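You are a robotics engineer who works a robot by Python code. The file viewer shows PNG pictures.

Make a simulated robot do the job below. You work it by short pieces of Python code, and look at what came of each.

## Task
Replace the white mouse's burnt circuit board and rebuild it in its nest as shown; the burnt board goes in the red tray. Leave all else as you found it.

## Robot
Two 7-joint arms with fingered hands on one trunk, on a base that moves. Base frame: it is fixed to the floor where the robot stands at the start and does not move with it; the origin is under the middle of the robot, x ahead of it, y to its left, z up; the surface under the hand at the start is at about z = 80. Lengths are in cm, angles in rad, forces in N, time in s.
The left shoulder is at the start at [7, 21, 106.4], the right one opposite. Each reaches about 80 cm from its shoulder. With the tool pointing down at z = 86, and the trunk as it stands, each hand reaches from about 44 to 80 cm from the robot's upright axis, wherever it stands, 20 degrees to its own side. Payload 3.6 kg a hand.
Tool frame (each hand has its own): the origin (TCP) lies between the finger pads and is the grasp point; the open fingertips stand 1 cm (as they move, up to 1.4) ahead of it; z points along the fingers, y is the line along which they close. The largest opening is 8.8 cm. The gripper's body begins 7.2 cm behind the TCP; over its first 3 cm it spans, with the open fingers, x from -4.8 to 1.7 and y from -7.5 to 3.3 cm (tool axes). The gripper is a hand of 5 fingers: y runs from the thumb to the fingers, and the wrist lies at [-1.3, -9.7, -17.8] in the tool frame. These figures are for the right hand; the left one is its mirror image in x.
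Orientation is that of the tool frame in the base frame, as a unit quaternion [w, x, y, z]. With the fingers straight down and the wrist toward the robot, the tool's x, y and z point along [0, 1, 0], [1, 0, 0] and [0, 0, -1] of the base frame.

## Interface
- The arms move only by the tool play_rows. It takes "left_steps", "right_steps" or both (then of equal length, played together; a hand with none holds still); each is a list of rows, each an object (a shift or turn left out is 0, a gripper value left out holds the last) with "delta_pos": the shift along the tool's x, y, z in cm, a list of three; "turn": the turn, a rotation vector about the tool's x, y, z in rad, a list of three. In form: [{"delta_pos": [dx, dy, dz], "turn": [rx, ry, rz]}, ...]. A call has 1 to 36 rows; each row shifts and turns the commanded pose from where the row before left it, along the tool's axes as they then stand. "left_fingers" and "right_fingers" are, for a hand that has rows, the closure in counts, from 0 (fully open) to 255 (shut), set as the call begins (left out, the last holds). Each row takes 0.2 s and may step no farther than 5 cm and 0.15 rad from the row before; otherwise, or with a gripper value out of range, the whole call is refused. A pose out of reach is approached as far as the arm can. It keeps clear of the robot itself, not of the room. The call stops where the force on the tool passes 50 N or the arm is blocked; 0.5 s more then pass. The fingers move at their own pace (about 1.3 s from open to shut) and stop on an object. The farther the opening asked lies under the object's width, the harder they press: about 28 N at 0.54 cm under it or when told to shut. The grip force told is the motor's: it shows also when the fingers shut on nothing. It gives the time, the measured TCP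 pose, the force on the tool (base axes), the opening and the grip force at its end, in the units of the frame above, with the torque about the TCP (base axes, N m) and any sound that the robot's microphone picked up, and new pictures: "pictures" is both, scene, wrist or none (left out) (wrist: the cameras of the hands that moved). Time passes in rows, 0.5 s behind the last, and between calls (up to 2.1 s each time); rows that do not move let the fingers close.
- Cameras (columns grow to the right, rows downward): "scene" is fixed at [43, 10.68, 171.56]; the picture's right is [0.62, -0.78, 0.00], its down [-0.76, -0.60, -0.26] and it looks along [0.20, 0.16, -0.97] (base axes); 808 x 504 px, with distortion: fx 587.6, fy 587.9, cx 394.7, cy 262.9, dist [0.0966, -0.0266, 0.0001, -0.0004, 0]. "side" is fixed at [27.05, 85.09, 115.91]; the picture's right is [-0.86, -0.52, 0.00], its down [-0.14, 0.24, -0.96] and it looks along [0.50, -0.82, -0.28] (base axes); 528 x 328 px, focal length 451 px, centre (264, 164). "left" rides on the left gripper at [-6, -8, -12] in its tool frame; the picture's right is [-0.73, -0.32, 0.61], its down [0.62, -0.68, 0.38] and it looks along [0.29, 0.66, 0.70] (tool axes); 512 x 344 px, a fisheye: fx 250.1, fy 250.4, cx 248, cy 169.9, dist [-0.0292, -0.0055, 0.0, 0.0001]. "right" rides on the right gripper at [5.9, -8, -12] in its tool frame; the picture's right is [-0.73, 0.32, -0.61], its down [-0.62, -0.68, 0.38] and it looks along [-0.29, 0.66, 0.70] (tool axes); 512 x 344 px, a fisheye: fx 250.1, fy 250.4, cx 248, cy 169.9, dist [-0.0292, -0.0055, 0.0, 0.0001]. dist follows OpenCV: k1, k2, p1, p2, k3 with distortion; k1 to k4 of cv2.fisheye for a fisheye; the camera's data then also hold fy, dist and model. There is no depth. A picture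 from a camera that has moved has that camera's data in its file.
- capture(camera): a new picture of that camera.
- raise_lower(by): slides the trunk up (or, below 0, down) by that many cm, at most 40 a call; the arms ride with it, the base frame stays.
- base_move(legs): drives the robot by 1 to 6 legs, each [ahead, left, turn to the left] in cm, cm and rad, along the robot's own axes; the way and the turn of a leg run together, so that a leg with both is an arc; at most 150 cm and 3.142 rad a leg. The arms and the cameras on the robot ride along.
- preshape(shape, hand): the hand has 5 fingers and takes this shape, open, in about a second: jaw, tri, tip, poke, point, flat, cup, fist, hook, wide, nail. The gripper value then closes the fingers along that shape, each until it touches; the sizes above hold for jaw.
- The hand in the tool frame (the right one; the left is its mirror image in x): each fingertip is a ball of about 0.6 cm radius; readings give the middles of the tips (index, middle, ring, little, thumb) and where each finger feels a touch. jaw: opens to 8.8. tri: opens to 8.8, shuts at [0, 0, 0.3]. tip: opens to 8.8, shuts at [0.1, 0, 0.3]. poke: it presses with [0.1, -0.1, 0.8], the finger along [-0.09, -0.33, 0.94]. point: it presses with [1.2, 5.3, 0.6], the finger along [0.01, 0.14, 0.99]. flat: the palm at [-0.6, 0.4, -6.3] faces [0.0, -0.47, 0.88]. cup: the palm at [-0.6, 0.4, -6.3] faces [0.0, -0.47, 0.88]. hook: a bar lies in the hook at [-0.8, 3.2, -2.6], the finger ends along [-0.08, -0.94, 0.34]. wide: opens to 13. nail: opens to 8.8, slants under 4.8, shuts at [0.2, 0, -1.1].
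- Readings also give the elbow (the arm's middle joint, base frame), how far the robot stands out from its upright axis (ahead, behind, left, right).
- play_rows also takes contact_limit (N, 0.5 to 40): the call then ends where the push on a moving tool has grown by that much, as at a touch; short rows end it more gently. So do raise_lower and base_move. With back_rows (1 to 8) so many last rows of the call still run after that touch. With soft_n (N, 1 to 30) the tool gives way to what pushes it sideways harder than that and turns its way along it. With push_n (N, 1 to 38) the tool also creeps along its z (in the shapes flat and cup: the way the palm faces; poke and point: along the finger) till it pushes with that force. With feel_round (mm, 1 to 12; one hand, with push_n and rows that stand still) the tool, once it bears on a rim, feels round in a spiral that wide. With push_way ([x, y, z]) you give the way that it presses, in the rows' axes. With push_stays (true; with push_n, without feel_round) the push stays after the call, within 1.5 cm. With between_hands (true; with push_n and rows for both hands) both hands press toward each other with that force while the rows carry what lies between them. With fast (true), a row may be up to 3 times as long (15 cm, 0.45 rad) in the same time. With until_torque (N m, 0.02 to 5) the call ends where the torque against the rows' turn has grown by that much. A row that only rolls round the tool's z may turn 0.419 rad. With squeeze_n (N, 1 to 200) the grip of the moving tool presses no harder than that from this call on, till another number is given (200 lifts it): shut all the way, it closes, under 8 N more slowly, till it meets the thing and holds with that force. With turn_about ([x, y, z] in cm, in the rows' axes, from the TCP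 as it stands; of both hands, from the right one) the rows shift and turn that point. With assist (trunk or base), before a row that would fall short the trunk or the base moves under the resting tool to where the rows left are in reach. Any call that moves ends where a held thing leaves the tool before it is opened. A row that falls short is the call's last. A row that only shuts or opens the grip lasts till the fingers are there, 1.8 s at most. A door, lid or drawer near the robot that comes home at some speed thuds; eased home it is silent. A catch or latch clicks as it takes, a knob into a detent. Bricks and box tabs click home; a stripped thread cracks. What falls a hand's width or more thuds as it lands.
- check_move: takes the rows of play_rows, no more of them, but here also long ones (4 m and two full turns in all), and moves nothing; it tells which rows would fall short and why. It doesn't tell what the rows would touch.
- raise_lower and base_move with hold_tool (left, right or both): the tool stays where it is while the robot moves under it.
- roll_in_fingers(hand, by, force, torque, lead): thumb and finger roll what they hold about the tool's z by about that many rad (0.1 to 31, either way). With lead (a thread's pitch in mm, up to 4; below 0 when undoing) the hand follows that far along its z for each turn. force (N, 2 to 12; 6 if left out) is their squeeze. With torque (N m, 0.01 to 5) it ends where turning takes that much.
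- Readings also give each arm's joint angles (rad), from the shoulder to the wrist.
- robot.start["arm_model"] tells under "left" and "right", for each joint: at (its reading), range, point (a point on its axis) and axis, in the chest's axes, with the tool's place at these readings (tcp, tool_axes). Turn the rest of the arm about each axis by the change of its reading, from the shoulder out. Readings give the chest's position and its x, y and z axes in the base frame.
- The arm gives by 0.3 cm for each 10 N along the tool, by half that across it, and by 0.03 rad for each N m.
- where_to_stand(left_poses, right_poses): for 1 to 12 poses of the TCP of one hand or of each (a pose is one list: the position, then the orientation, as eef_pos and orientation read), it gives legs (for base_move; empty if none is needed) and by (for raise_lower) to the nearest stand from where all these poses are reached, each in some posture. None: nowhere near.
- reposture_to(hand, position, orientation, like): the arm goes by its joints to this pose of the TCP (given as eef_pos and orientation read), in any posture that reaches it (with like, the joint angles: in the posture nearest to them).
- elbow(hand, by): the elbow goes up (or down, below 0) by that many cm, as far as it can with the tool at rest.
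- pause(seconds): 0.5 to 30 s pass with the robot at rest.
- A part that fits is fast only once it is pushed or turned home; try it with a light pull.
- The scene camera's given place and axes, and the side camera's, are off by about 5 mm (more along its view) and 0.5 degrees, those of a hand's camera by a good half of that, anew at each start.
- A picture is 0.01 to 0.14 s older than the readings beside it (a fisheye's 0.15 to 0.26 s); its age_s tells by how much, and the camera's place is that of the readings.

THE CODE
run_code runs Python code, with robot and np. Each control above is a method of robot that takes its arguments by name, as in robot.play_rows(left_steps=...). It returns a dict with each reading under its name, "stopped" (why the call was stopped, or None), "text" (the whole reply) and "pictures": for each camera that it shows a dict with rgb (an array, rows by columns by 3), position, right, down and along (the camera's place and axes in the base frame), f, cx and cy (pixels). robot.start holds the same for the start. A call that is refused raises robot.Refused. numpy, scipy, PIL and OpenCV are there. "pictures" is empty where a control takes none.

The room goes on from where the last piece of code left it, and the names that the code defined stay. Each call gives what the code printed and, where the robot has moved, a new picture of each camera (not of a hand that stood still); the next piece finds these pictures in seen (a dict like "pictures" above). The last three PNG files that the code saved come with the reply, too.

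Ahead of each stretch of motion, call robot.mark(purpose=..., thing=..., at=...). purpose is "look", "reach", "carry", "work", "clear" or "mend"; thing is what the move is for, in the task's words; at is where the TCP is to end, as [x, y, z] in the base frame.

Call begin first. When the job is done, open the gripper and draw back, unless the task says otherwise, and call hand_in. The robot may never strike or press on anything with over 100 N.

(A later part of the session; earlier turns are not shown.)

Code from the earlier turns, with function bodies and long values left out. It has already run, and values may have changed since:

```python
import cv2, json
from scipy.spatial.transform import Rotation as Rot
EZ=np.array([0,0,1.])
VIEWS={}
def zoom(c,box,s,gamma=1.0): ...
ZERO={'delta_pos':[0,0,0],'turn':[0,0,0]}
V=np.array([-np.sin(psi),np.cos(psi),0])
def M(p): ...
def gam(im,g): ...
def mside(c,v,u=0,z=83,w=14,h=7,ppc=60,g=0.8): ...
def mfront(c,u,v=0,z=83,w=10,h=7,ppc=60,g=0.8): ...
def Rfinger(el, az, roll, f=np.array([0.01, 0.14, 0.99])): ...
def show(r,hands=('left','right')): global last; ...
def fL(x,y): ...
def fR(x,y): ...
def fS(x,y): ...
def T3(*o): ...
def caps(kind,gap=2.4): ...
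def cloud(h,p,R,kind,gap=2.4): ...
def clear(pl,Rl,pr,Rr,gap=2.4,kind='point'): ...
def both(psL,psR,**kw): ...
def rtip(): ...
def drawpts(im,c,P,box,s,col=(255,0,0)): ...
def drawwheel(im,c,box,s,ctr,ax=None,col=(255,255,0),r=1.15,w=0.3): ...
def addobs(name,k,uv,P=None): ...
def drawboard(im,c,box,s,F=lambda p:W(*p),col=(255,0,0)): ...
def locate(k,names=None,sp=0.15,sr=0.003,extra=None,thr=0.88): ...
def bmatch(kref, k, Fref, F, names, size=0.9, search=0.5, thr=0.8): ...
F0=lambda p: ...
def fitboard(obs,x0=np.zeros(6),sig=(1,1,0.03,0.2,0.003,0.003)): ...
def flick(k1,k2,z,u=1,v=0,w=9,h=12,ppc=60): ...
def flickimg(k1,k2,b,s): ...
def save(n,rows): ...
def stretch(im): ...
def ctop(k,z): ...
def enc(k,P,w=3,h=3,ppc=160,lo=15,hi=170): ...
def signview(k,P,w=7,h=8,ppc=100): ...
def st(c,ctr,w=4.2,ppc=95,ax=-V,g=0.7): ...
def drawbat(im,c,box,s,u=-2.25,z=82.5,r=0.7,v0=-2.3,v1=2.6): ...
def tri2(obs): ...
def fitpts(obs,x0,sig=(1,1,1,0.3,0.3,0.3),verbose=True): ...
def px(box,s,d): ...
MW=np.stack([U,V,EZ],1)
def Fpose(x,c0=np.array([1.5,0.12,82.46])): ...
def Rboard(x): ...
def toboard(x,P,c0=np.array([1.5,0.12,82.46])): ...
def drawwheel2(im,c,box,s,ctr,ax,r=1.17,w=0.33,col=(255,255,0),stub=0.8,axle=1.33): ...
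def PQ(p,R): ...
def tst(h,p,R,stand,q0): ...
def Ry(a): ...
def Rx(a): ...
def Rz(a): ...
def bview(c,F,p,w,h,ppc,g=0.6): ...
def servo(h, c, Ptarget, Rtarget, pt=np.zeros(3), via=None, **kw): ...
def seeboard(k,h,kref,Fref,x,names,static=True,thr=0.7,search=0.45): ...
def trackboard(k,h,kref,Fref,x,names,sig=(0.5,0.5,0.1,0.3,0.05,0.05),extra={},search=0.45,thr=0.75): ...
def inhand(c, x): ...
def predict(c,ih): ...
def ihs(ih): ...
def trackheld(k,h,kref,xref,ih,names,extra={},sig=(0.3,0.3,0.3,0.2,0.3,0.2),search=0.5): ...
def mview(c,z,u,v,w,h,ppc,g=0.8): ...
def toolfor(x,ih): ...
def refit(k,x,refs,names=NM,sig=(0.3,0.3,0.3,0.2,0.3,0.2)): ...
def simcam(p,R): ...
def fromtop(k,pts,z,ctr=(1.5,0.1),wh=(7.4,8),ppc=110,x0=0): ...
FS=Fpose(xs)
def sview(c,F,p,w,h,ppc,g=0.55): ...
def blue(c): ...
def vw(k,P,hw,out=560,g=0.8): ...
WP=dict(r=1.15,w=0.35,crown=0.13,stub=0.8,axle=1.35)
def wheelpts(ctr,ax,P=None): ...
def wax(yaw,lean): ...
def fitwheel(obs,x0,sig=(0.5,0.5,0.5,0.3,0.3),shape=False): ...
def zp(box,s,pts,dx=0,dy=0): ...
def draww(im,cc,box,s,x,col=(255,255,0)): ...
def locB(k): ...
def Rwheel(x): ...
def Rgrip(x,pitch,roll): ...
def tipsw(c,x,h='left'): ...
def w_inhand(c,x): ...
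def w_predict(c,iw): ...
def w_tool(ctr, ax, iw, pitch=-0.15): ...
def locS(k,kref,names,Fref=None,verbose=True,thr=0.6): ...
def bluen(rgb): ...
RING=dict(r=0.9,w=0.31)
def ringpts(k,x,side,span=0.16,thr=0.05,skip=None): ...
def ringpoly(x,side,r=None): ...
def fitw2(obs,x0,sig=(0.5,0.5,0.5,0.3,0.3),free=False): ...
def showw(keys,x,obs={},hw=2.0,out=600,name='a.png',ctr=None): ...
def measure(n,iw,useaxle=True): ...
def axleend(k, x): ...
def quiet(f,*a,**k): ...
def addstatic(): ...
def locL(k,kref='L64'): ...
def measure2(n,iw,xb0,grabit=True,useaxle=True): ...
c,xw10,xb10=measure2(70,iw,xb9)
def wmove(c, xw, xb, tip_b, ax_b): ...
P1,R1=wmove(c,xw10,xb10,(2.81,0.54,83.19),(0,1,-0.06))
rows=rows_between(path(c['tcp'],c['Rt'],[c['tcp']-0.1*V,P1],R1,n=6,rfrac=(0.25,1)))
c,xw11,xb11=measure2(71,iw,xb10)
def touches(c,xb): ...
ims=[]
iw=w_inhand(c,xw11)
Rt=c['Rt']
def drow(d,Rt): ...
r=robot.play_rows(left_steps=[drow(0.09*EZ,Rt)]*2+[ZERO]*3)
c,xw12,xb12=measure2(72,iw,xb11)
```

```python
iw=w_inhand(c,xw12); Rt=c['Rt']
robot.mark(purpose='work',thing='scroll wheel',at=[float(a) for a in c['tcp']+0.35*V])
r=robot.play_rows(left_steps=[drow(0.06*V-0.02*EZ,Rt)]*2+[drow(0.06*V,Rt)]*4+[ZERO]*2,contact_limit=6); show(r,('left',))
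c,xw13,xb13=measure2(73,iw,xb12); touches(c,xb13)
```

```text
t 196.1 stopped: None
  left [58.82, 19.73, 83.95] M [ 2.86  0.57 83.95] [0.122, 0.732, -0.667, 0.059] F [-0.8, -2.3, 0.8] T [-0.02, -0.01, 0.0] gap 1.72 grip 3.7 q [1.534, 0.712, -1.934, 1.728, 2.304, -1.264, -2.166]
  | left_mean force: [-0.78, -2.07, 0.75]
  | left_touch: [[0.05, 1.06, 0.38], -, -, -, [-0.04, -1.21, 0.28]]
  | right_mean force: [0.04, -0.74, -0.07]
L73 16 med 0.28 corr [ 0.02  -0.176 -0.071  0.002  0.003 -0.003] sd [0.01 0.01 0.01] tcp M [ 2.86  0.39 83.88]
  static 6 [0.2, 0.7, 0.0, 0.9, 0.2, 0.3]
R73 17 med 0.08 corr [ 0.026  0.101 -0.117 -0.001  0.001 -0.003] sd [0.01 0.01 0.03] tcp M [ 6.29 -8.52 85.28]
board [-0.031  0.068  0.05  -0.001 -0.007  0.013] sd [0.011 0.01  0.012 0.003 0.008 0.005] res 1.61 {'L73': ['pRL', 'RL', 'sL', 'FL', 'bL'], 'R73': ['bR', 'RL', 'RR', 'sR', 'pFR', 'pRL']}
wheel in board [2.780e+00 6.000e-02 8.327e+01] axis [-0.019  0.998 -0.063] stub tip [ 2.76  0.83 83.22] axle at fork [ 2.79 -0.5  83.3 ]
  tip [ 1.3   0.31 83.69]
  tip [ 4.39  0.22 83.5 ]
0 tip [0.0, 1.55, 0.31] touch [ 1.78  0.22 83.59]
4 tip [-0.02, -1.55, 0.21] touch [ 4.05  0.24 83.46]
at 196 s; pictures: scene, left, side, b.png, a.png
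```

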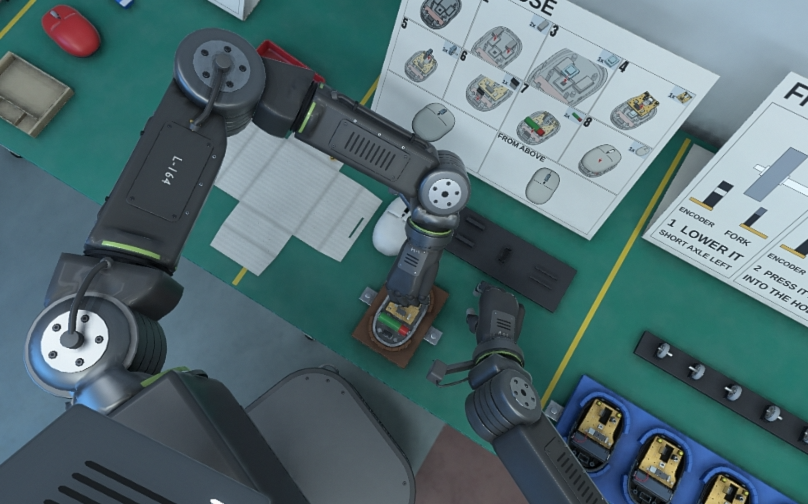

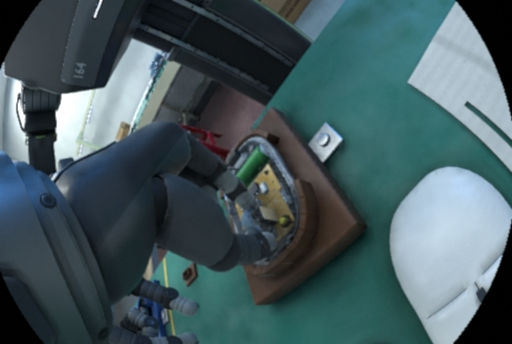

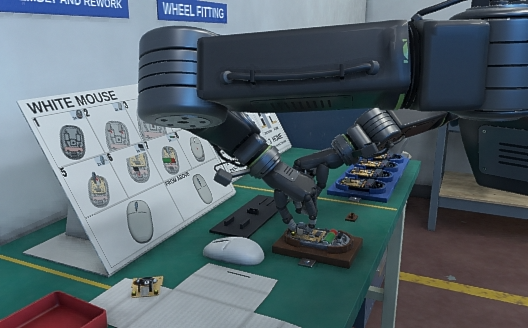

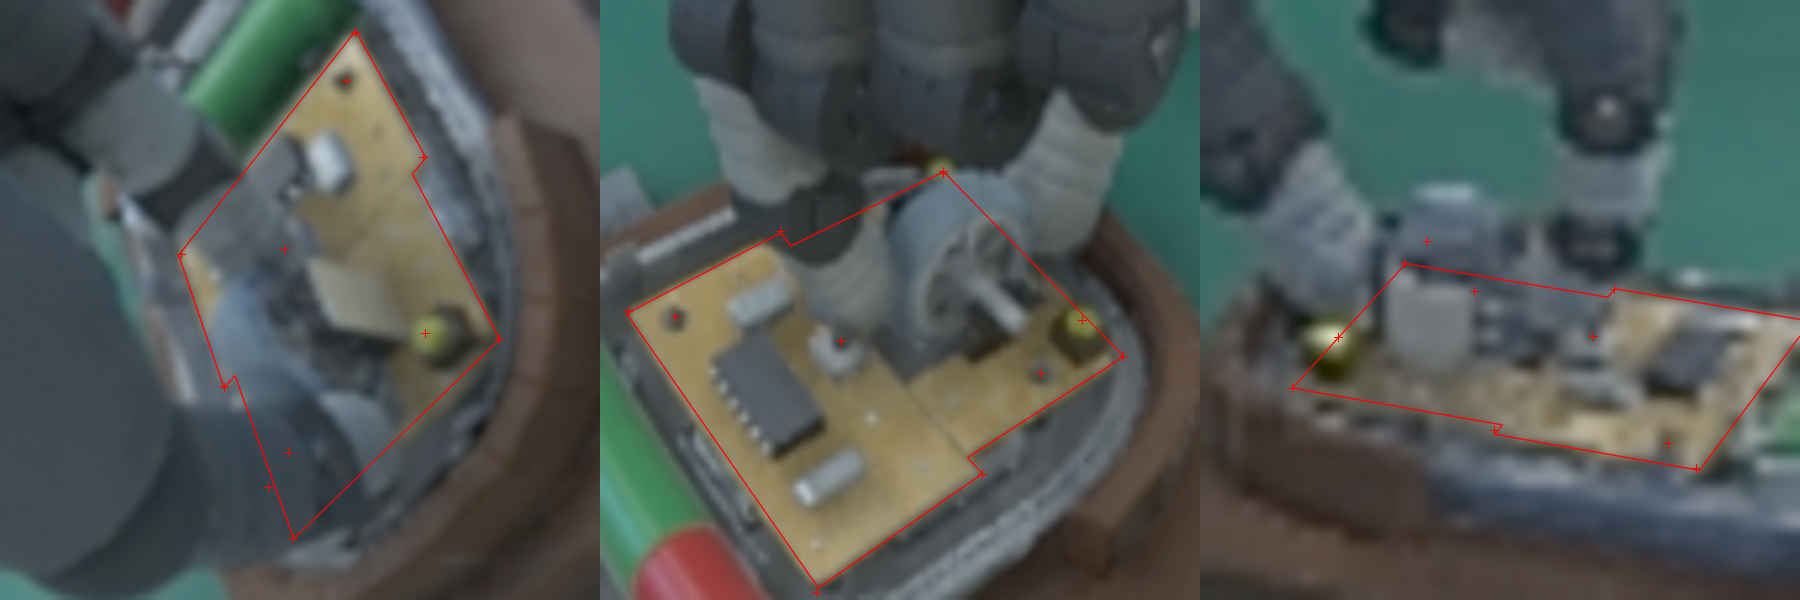

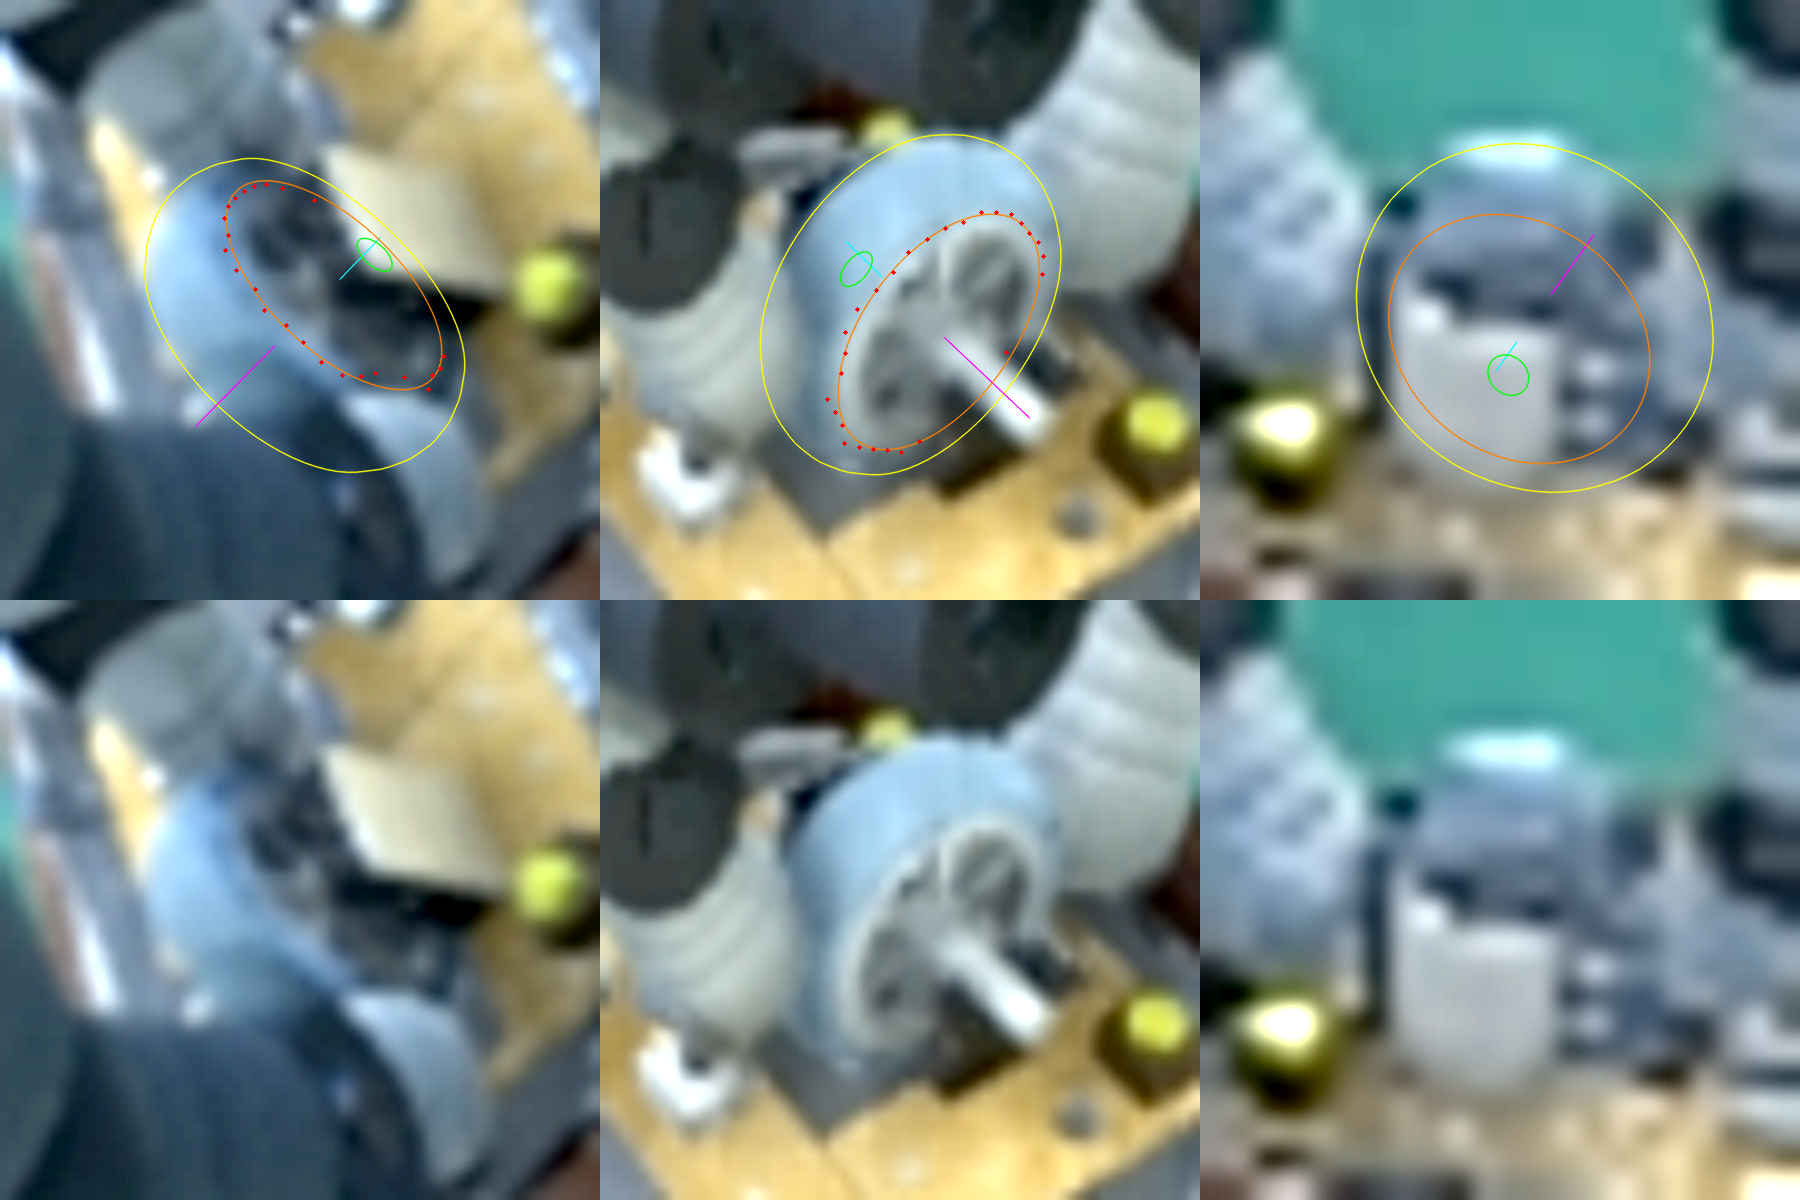

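```python
iw=w_inhand(c,xw13); Rt=c['Rt']
robot.mark(purpose='work',thing='scroll wheel',at=[float(a) for a in c['tcp']+0.2*V-0.1*EZ])
r=robot.play_rows(left_steps=[drow(0.04*V-0.07*EZ,Rt)]*2+[drow(0.06*V,Rt)]*3+[ZERO]*2,contact_limit=7); show(r,('left',))
c,xw14,xb14=measure2(74,iw,xb12); touches(c,xb14)
```

```text
t 197.9 stopped: None
  left [58.76, 19.78, 83.73] M [ 2.81  0.63 83.73] [0.122, 0.732, -0.667, 0.059] F [-0.4, -4.8, 2.0] T [-0.02, -0.02, 0.04] gap 1.7 grip 4.0 q [1.531, 0.717, -1.934, 1.73, 2.302, -1.264, -2.169]
  | left_mean force: [-0.85, -4.71, 2.36]
  | left_touch: [[-0.03, 1.09, 0.44], -, -, -, [0.12, -1.06, 0.34]]
  | right_mean force: [0.14, 0.38, 0.29]
L74 14 med 0.22 corr [ 0.055 -0.082  0.04   0.002 -0.001 -0.001] sd [0.01 0.01 0.01] tcp M [ 2.85  0.54 83.77]
  static 5 [0.1, 0.1, 0.7, 0.1, 0.3]
R74 18 med 0.12 corr [-0.125 -0.009 -0.117 -0.001  0.001 -0.003] sd [0.01 0.01 0.03] tcp M [ 6.28 -8.57 85.29]
board [-0.037  0.068  0.023  0.004 -0.007  0.005] sd [0.011 0.011 0.012 0.003 0.008 0.005] res 1.03 {'L74': ['pRL', 'RL', 'sL', 'FL', 'bL'], 'R74': ['bR', 'RL', 'RR', 'sR', 'pFR', 'pRL']}
wheel in board [ 2.8   0.18 83.12] axis [-0.052  0.999 -0.008] stub tip [ 2.76  0.95 83.12] axle at fork [ 2.82 -0.37 83.13]
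  tip [ 1.43  0.37 83.49]
  tip [ 4.37  0.21 83.34]
0 tip [0.05, 1.42, 0.43] touch [ 1.75  0.43 83.43]
4 tip [0.11, -1.53, 0.31] touch [ 3.9   0.21 83.36]
at 198 s; pictures: scene, side, b.png, a.png
```

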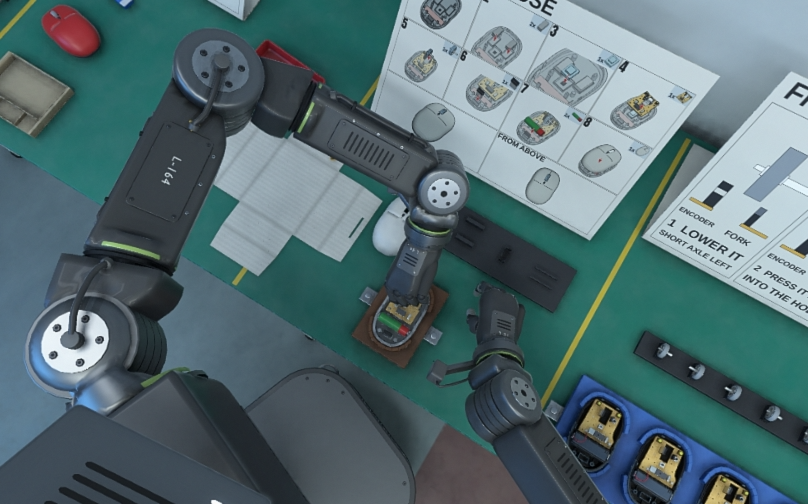

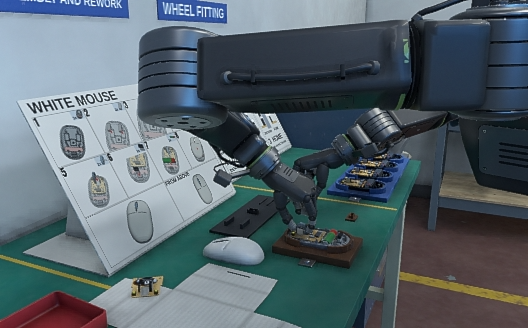

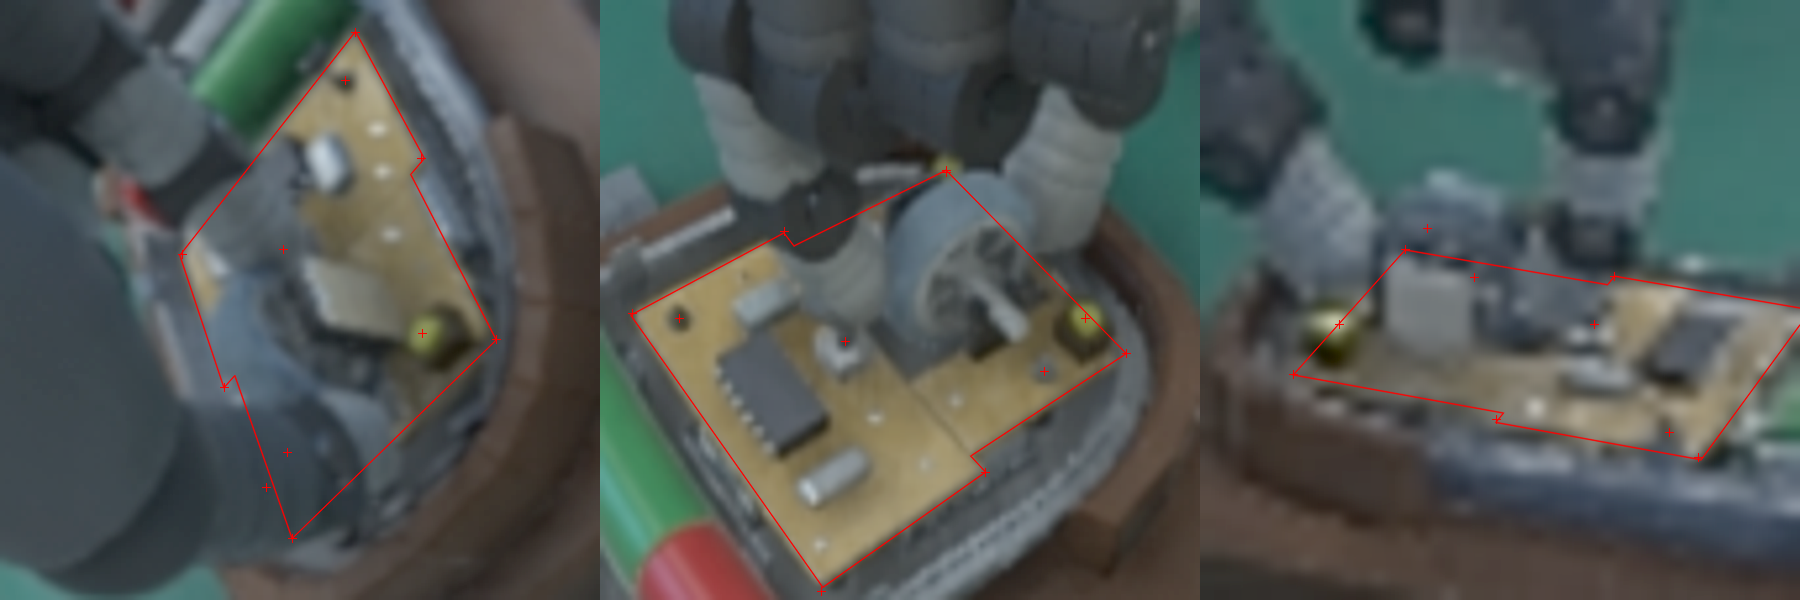

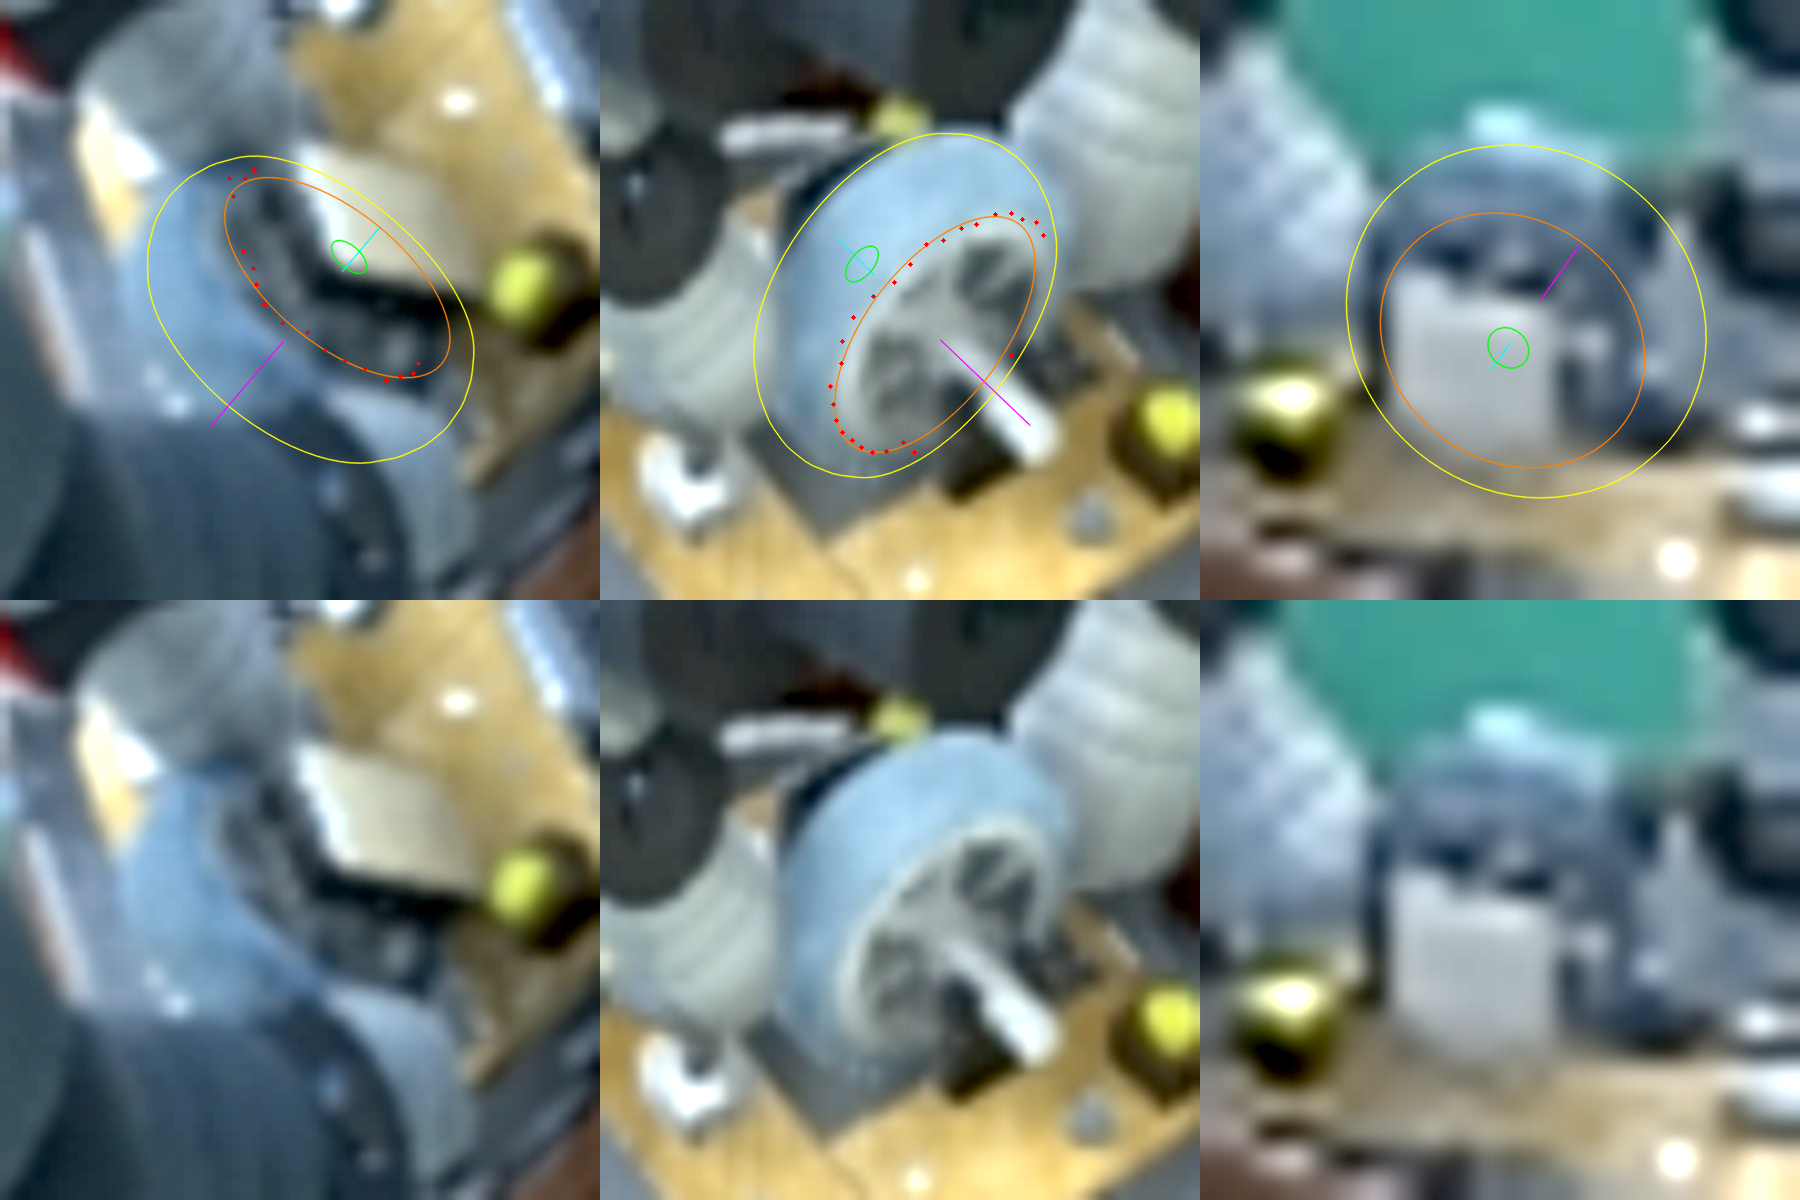

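```python
iw=w_inhand(c,xw14); Rt=c['Rt']
robot.mark(purpose='work',thing='scroll wheel',at=[float(a) for a in c['tcp']-0.3*V])
r=robot.play_rows(left_steps=[drow(-0.09*V+0.01*EZ,Rt)]*5+[ZERO]*3); show(r,('left',))
c,xw15,xb15=measure2(75,iw,xb14); touches(c,xb15)
```

```text
t 199.6 stopped: None
  left [58.88, 19.46, 83.63] M [ 2.89  0.3  83.63] [0.122, 0.732, -0.668, 0.059] F [-0.3, -0.4, 4.0] T [0.02, 0.03, 0.02] gap 1.87 grip 4.4 q [1.527, 0.705, -1.929, 1.719, 2.302, -1.267, -2.166]
  | left_mean force: [-0.86, 0.44, 3.3]
  | left_touch: [[-0.06, 1.3, 0.62], -, -, -, [-0.22, -1.13, 0.26]]
  | right_mean force: [0.49, 0.27, 0.27]
L75 16 med 0.25 corr [ 0.011 -0.011  0.125  0.     0.     0.   ] sd [0.01 0.01 0.01] tcp M [ 2.9   0.28 83.75]
  static 6 [0.1, 1.8, 0.1, 0.4, 0.4, 0.1]
R75 17 med 0.09 corr [-0.055  0.031 -0.046 -0.001  0.001 -0.003] sd [0.01 0.01 0.03] tcp M [ 6.3  -8.48 85.27]
board [-0.029  0.075 -0.013  0.013  0.002  0.002] sd [0.011 0.012 0.013 0.003 0.008 0.005] res 0.48 {'L75': ['pRL', 'RL', 'sL', 'bL'], 'R75': ['bR', 'RL', 'RR', 'sR', 'pFR', 'pRL']}
wheel in board [ 2.780e+00 -4.000e-02  8.327e+01] axis [-0.002  1.    -0.029] stub tip [ 2.78  0.73 83.24] axle at fork [ 2.78 -0.6  83.28]
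  tip [ 1.46  0.11 83.51]
  tip [ 4.5   0.13 83.37]
0 tip [0.05, 1.42, 0.43] touch [ 1.57  0.17 83.28]
4 tip [-0.08, -1.61, 0.23] touch [ 4.02  0.28 83.36]
at 200 s; pictures: scene, side, b.png, a.png
```

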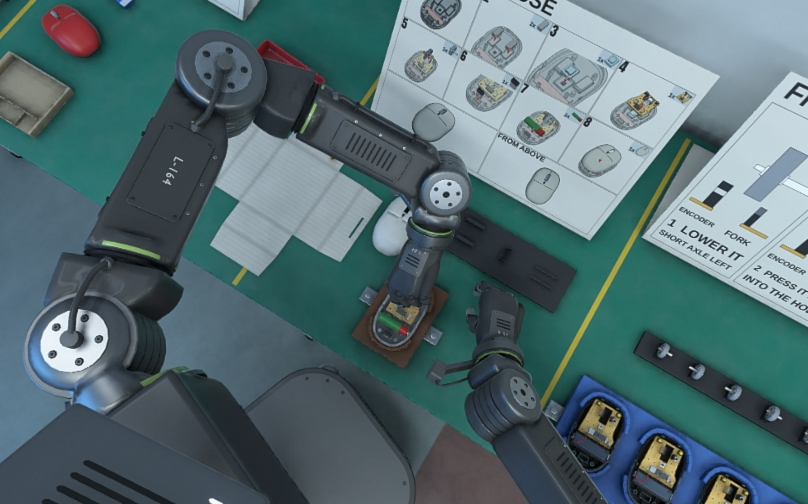

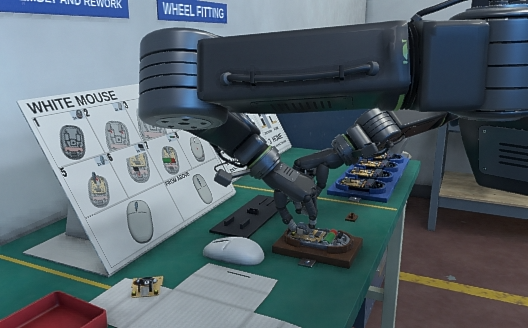

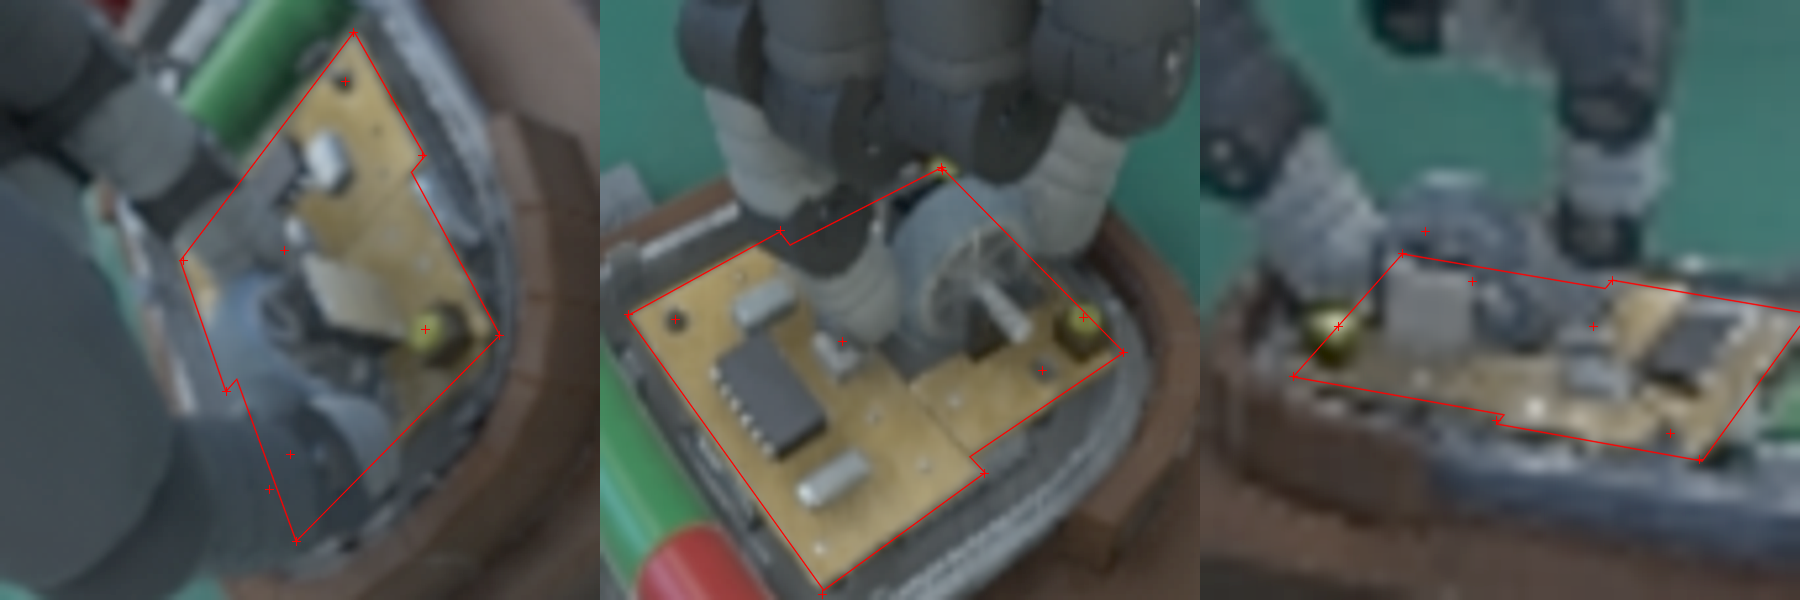

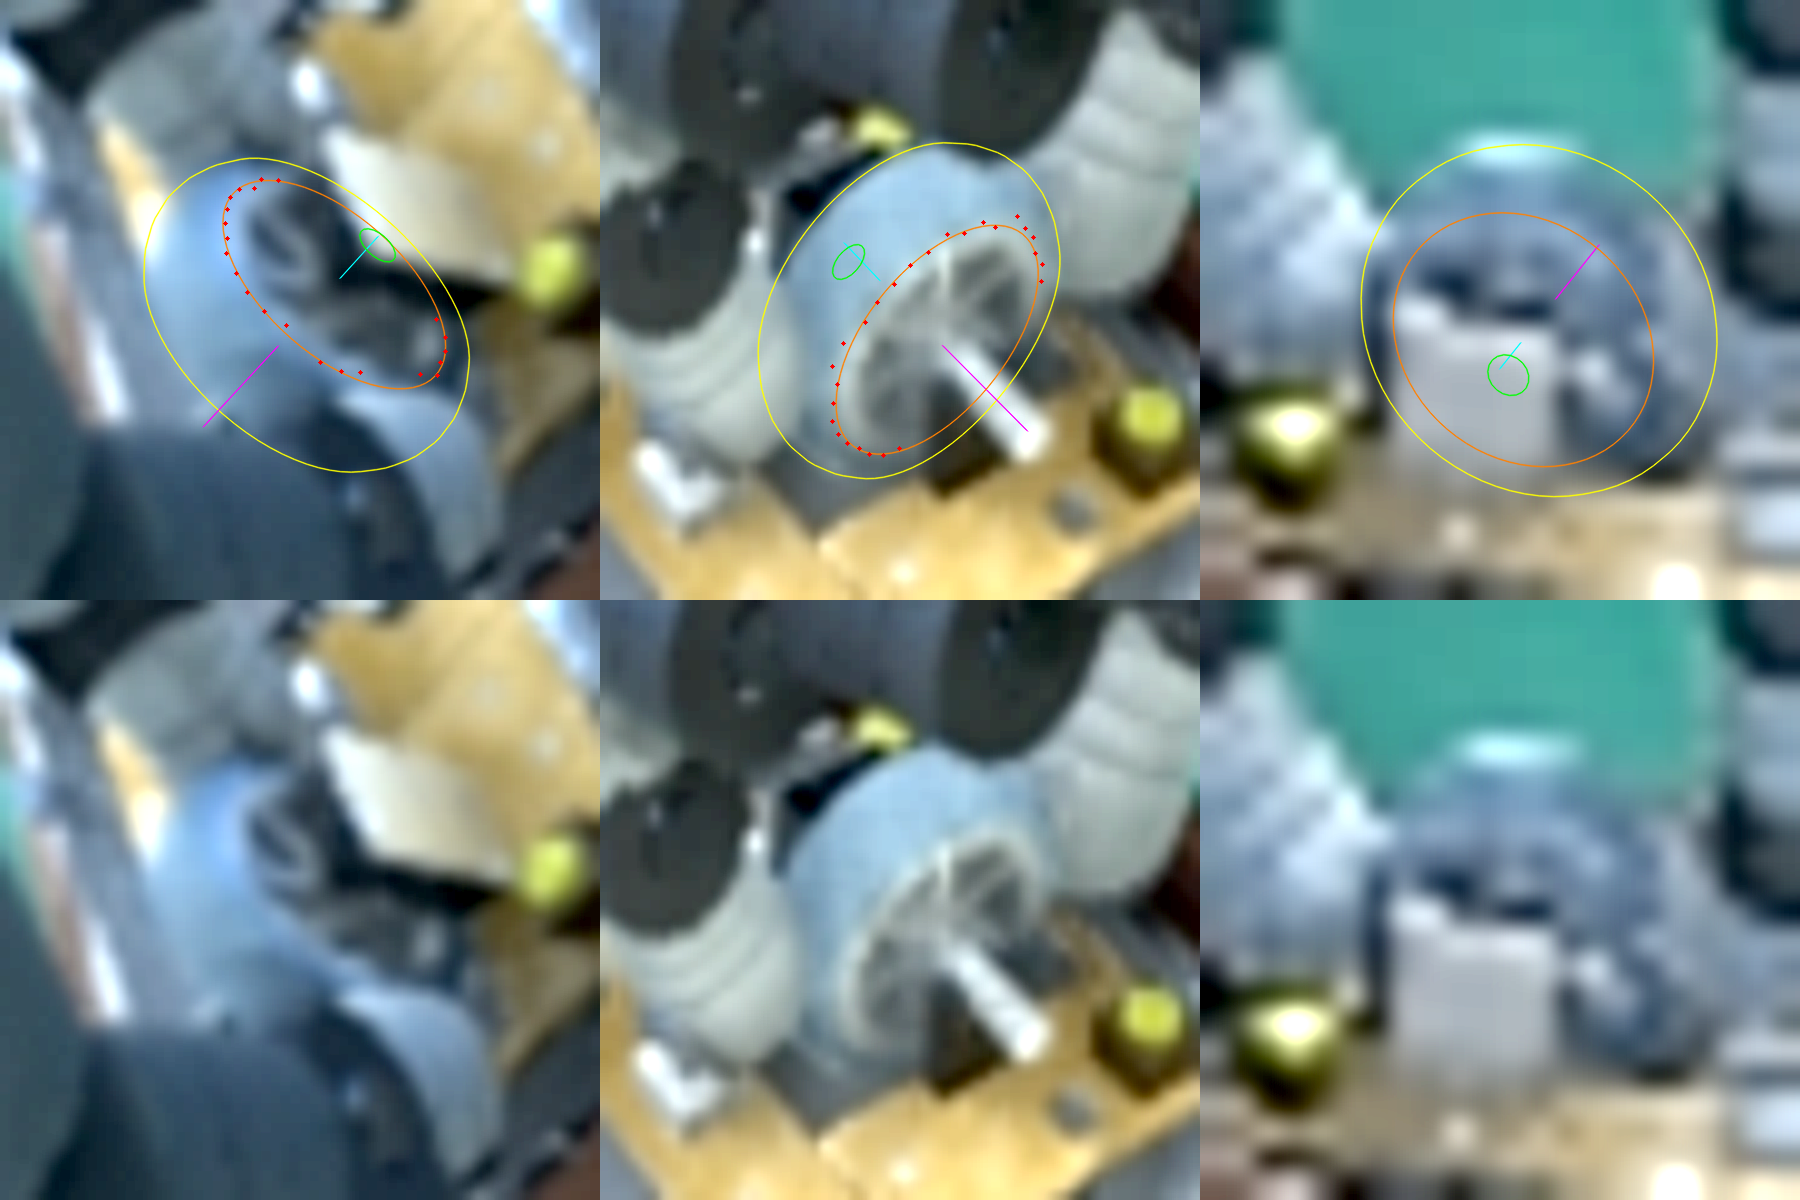

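```python
cc,box,s_,im=vw('R72',FS((2.8,-0.5,83.1)),1.5,450,0.7); print(box)
def enh(im,g=0.8):
    im=im.astype(float); lo,hi=np.percentile(im,[0.5,99.5]); return np.ascontiguousarray((np.clip((im-lo)/(hi-lo),0,1)**g*255).astype(np.uint8))
def Z(k,box,s): 
    im=enh(zoom(VIEWS[k],box,s)); 
    cv2.putText(im,k,(5,20),0,0.7,(255,0,0),2)
    for t in range(0,im.shape[0],75): im[t,::6]=(255,0,0); im[::6,t]=(255,0,0)
    return im
save('a.png',[[Z(k,box,s_) for k in ('R63','R70','R71','R72')],[Z(k,box,s_) for k in ('R73','R74','R75')]])
ims=[]
for k in ('R15','R17','R18','R34','L17','L34'):
    try:
        cc,b2,s2,im=vw(k,FS((2.8,-0.1,83.1)),1.9,450,0.7); im=enh(im); cv2.putText(im,k,(5,20),0,0.7,(255,0,0),2); ims.append(im)
    except Exception as e: print(k,e)
save('b.png',[ims[:3],ims[3:]])
```

```text
(77, 158, 121, 202)
at 200 s; pictures: a.png, b.png
```

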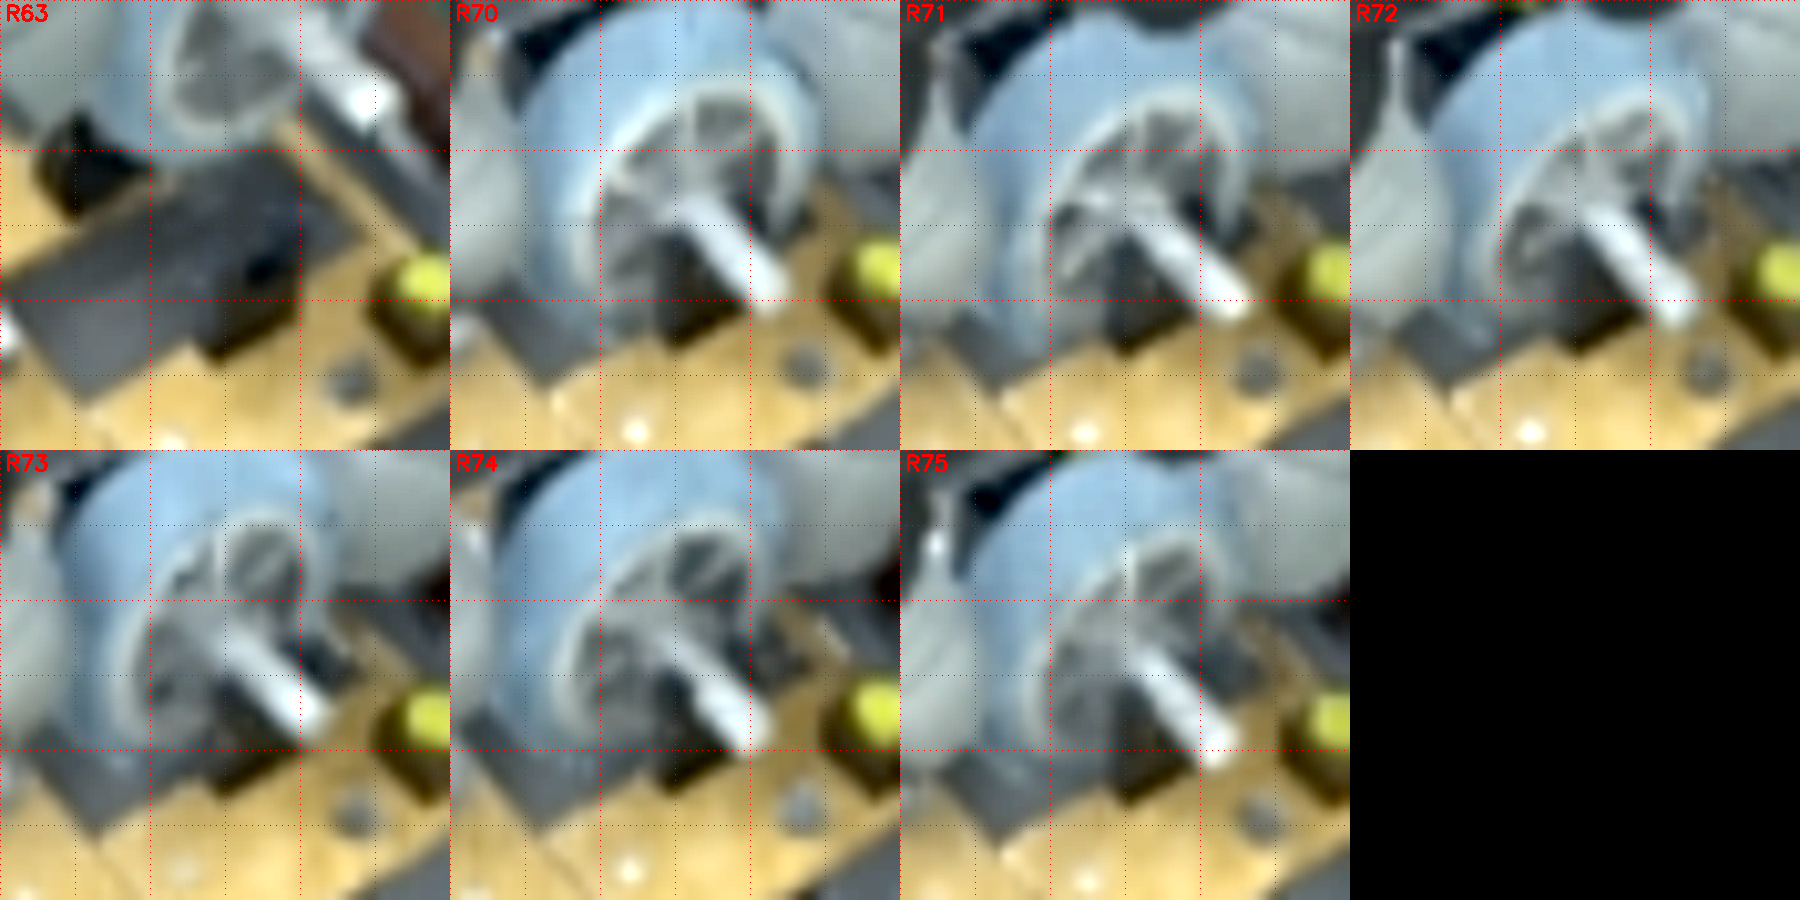

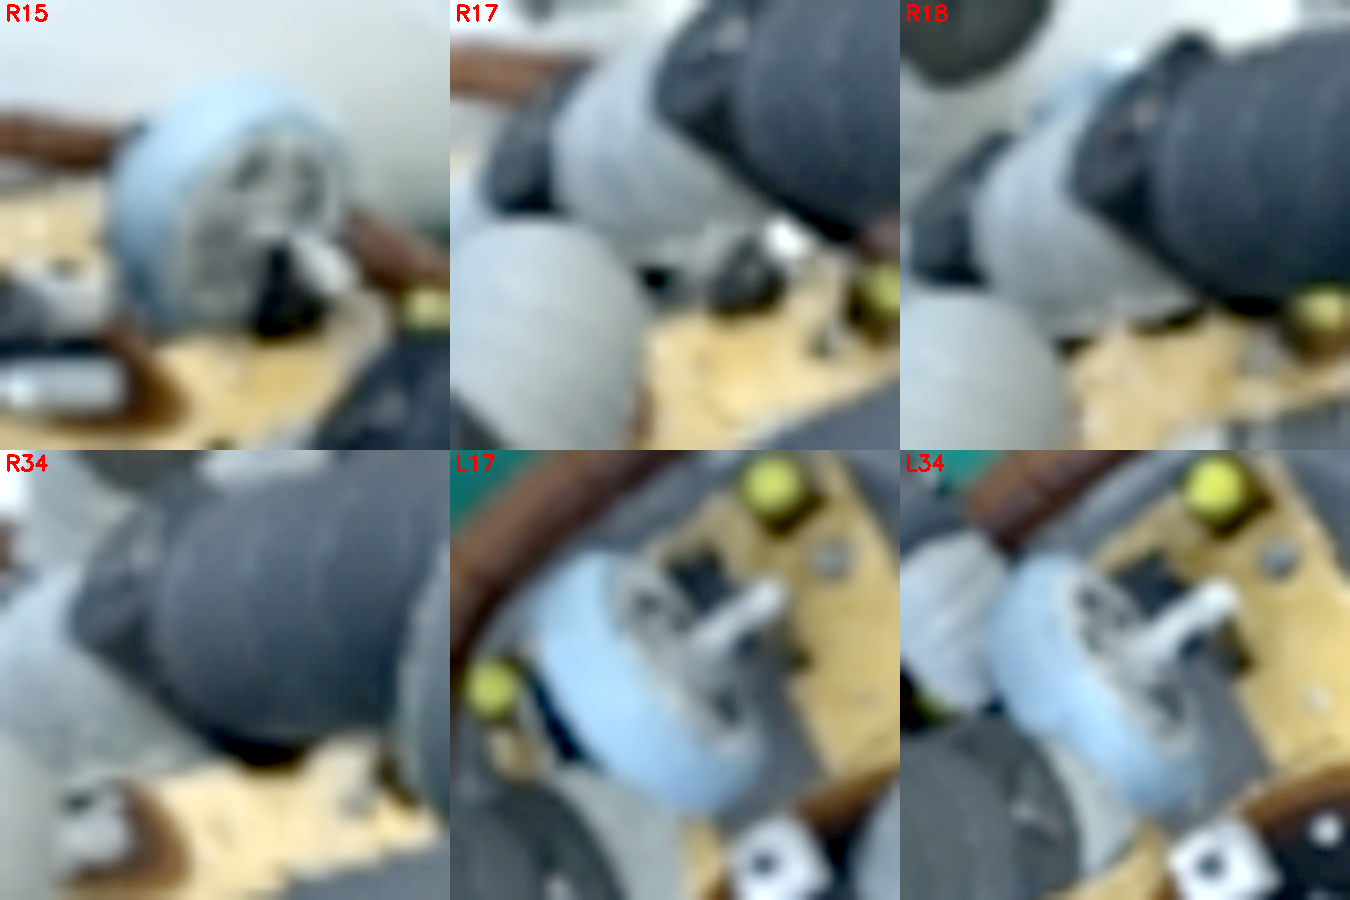

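```python
iw=w_inhand(c,xw15); Rt=c['Rt']
robot.mark(purpose='work',thing='scroll wheel',at=[float(a) for a in c['tcp']+0.4*V])
r=robot.play_rows(left_steps=[drow(0.1*V-0.01*EZ,Rt)]*4+[drow(0.06*V-0.01*EZ,Rt)]*5+[ZERO]*2,contact_limit=8.5,squeeze_n=8); show(r,('left',))
c,xw16,xb16=measure2(76,iw,xb14); touches(c,xb16)
```

```text
t 202.5 stopped: None
  left [58.67, 20.17, 83.68] M [ 2.76  1.03 83.68] [0.122, 0.732, -0.667, 0.059] F [-0.8, -0.8, 0.6] T [0.01, -0.01, 0.04] gap 1.19 grip 5.6 q [1.525, 0.726, -1.93, 1.733, 2.293, -1.269, -2.171]
  | left_mean force: [-1.05, -0.63, 1.26]
  | left_touch: [[-0.09, 0.43, 0.31], -, -, -, [-0.09, -0.45, 0.18]]
  | right_mean force: [-0.05, -0.05, -0.21]
L76 16 med 0.29 corr [ 0.122 -0.049 -0.108  0.005  0.003 -0.001] sd [0.01 0.01 0.01] tcp M [ 2.88  0.96 83.57]
  static 6 [1.2, 0.3, 0.1, 0.3, 0.1, 0.3]
R76 17 med 0.11 corr [-0.052  0.039 -0.048 -0.001  0.001 -0.002] sd [0.01 0.01 0.03] tcp M [ 6.3  -8.48 85.28]
board [-0.018  0.063  0.008  0.001 -0.013  0.023] sd [0.011 0.011 0.012 0.003 0.008 0.005] res 0.67 {'L76': ['pRL', 'RL', 'sL', 'FL', 'bL'], 'R76': ['bR', 'RL', 'RR', 'sR', 'pFR', 'pRL']}
wheel in board [ 2.98  0.7  82.69] axis [-0.176  0.964  0.199] stub tip [ 2.84  1.45 82.85] axle at fork [ 3.08  0.16 82.58]
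  tip [ 1.95  0.97 83.39]
  tip [ 3.74  0.8  83.39]
0 tip [-0.12, 0.9, 0.27] touch [ 2.42  0.92 83.32]
4 tip [0.01, -0.89, 0.15] touch [ 3.3   0.91 83.37]
at 202 s; pictures: scene, left, side, b.png, a.png
```

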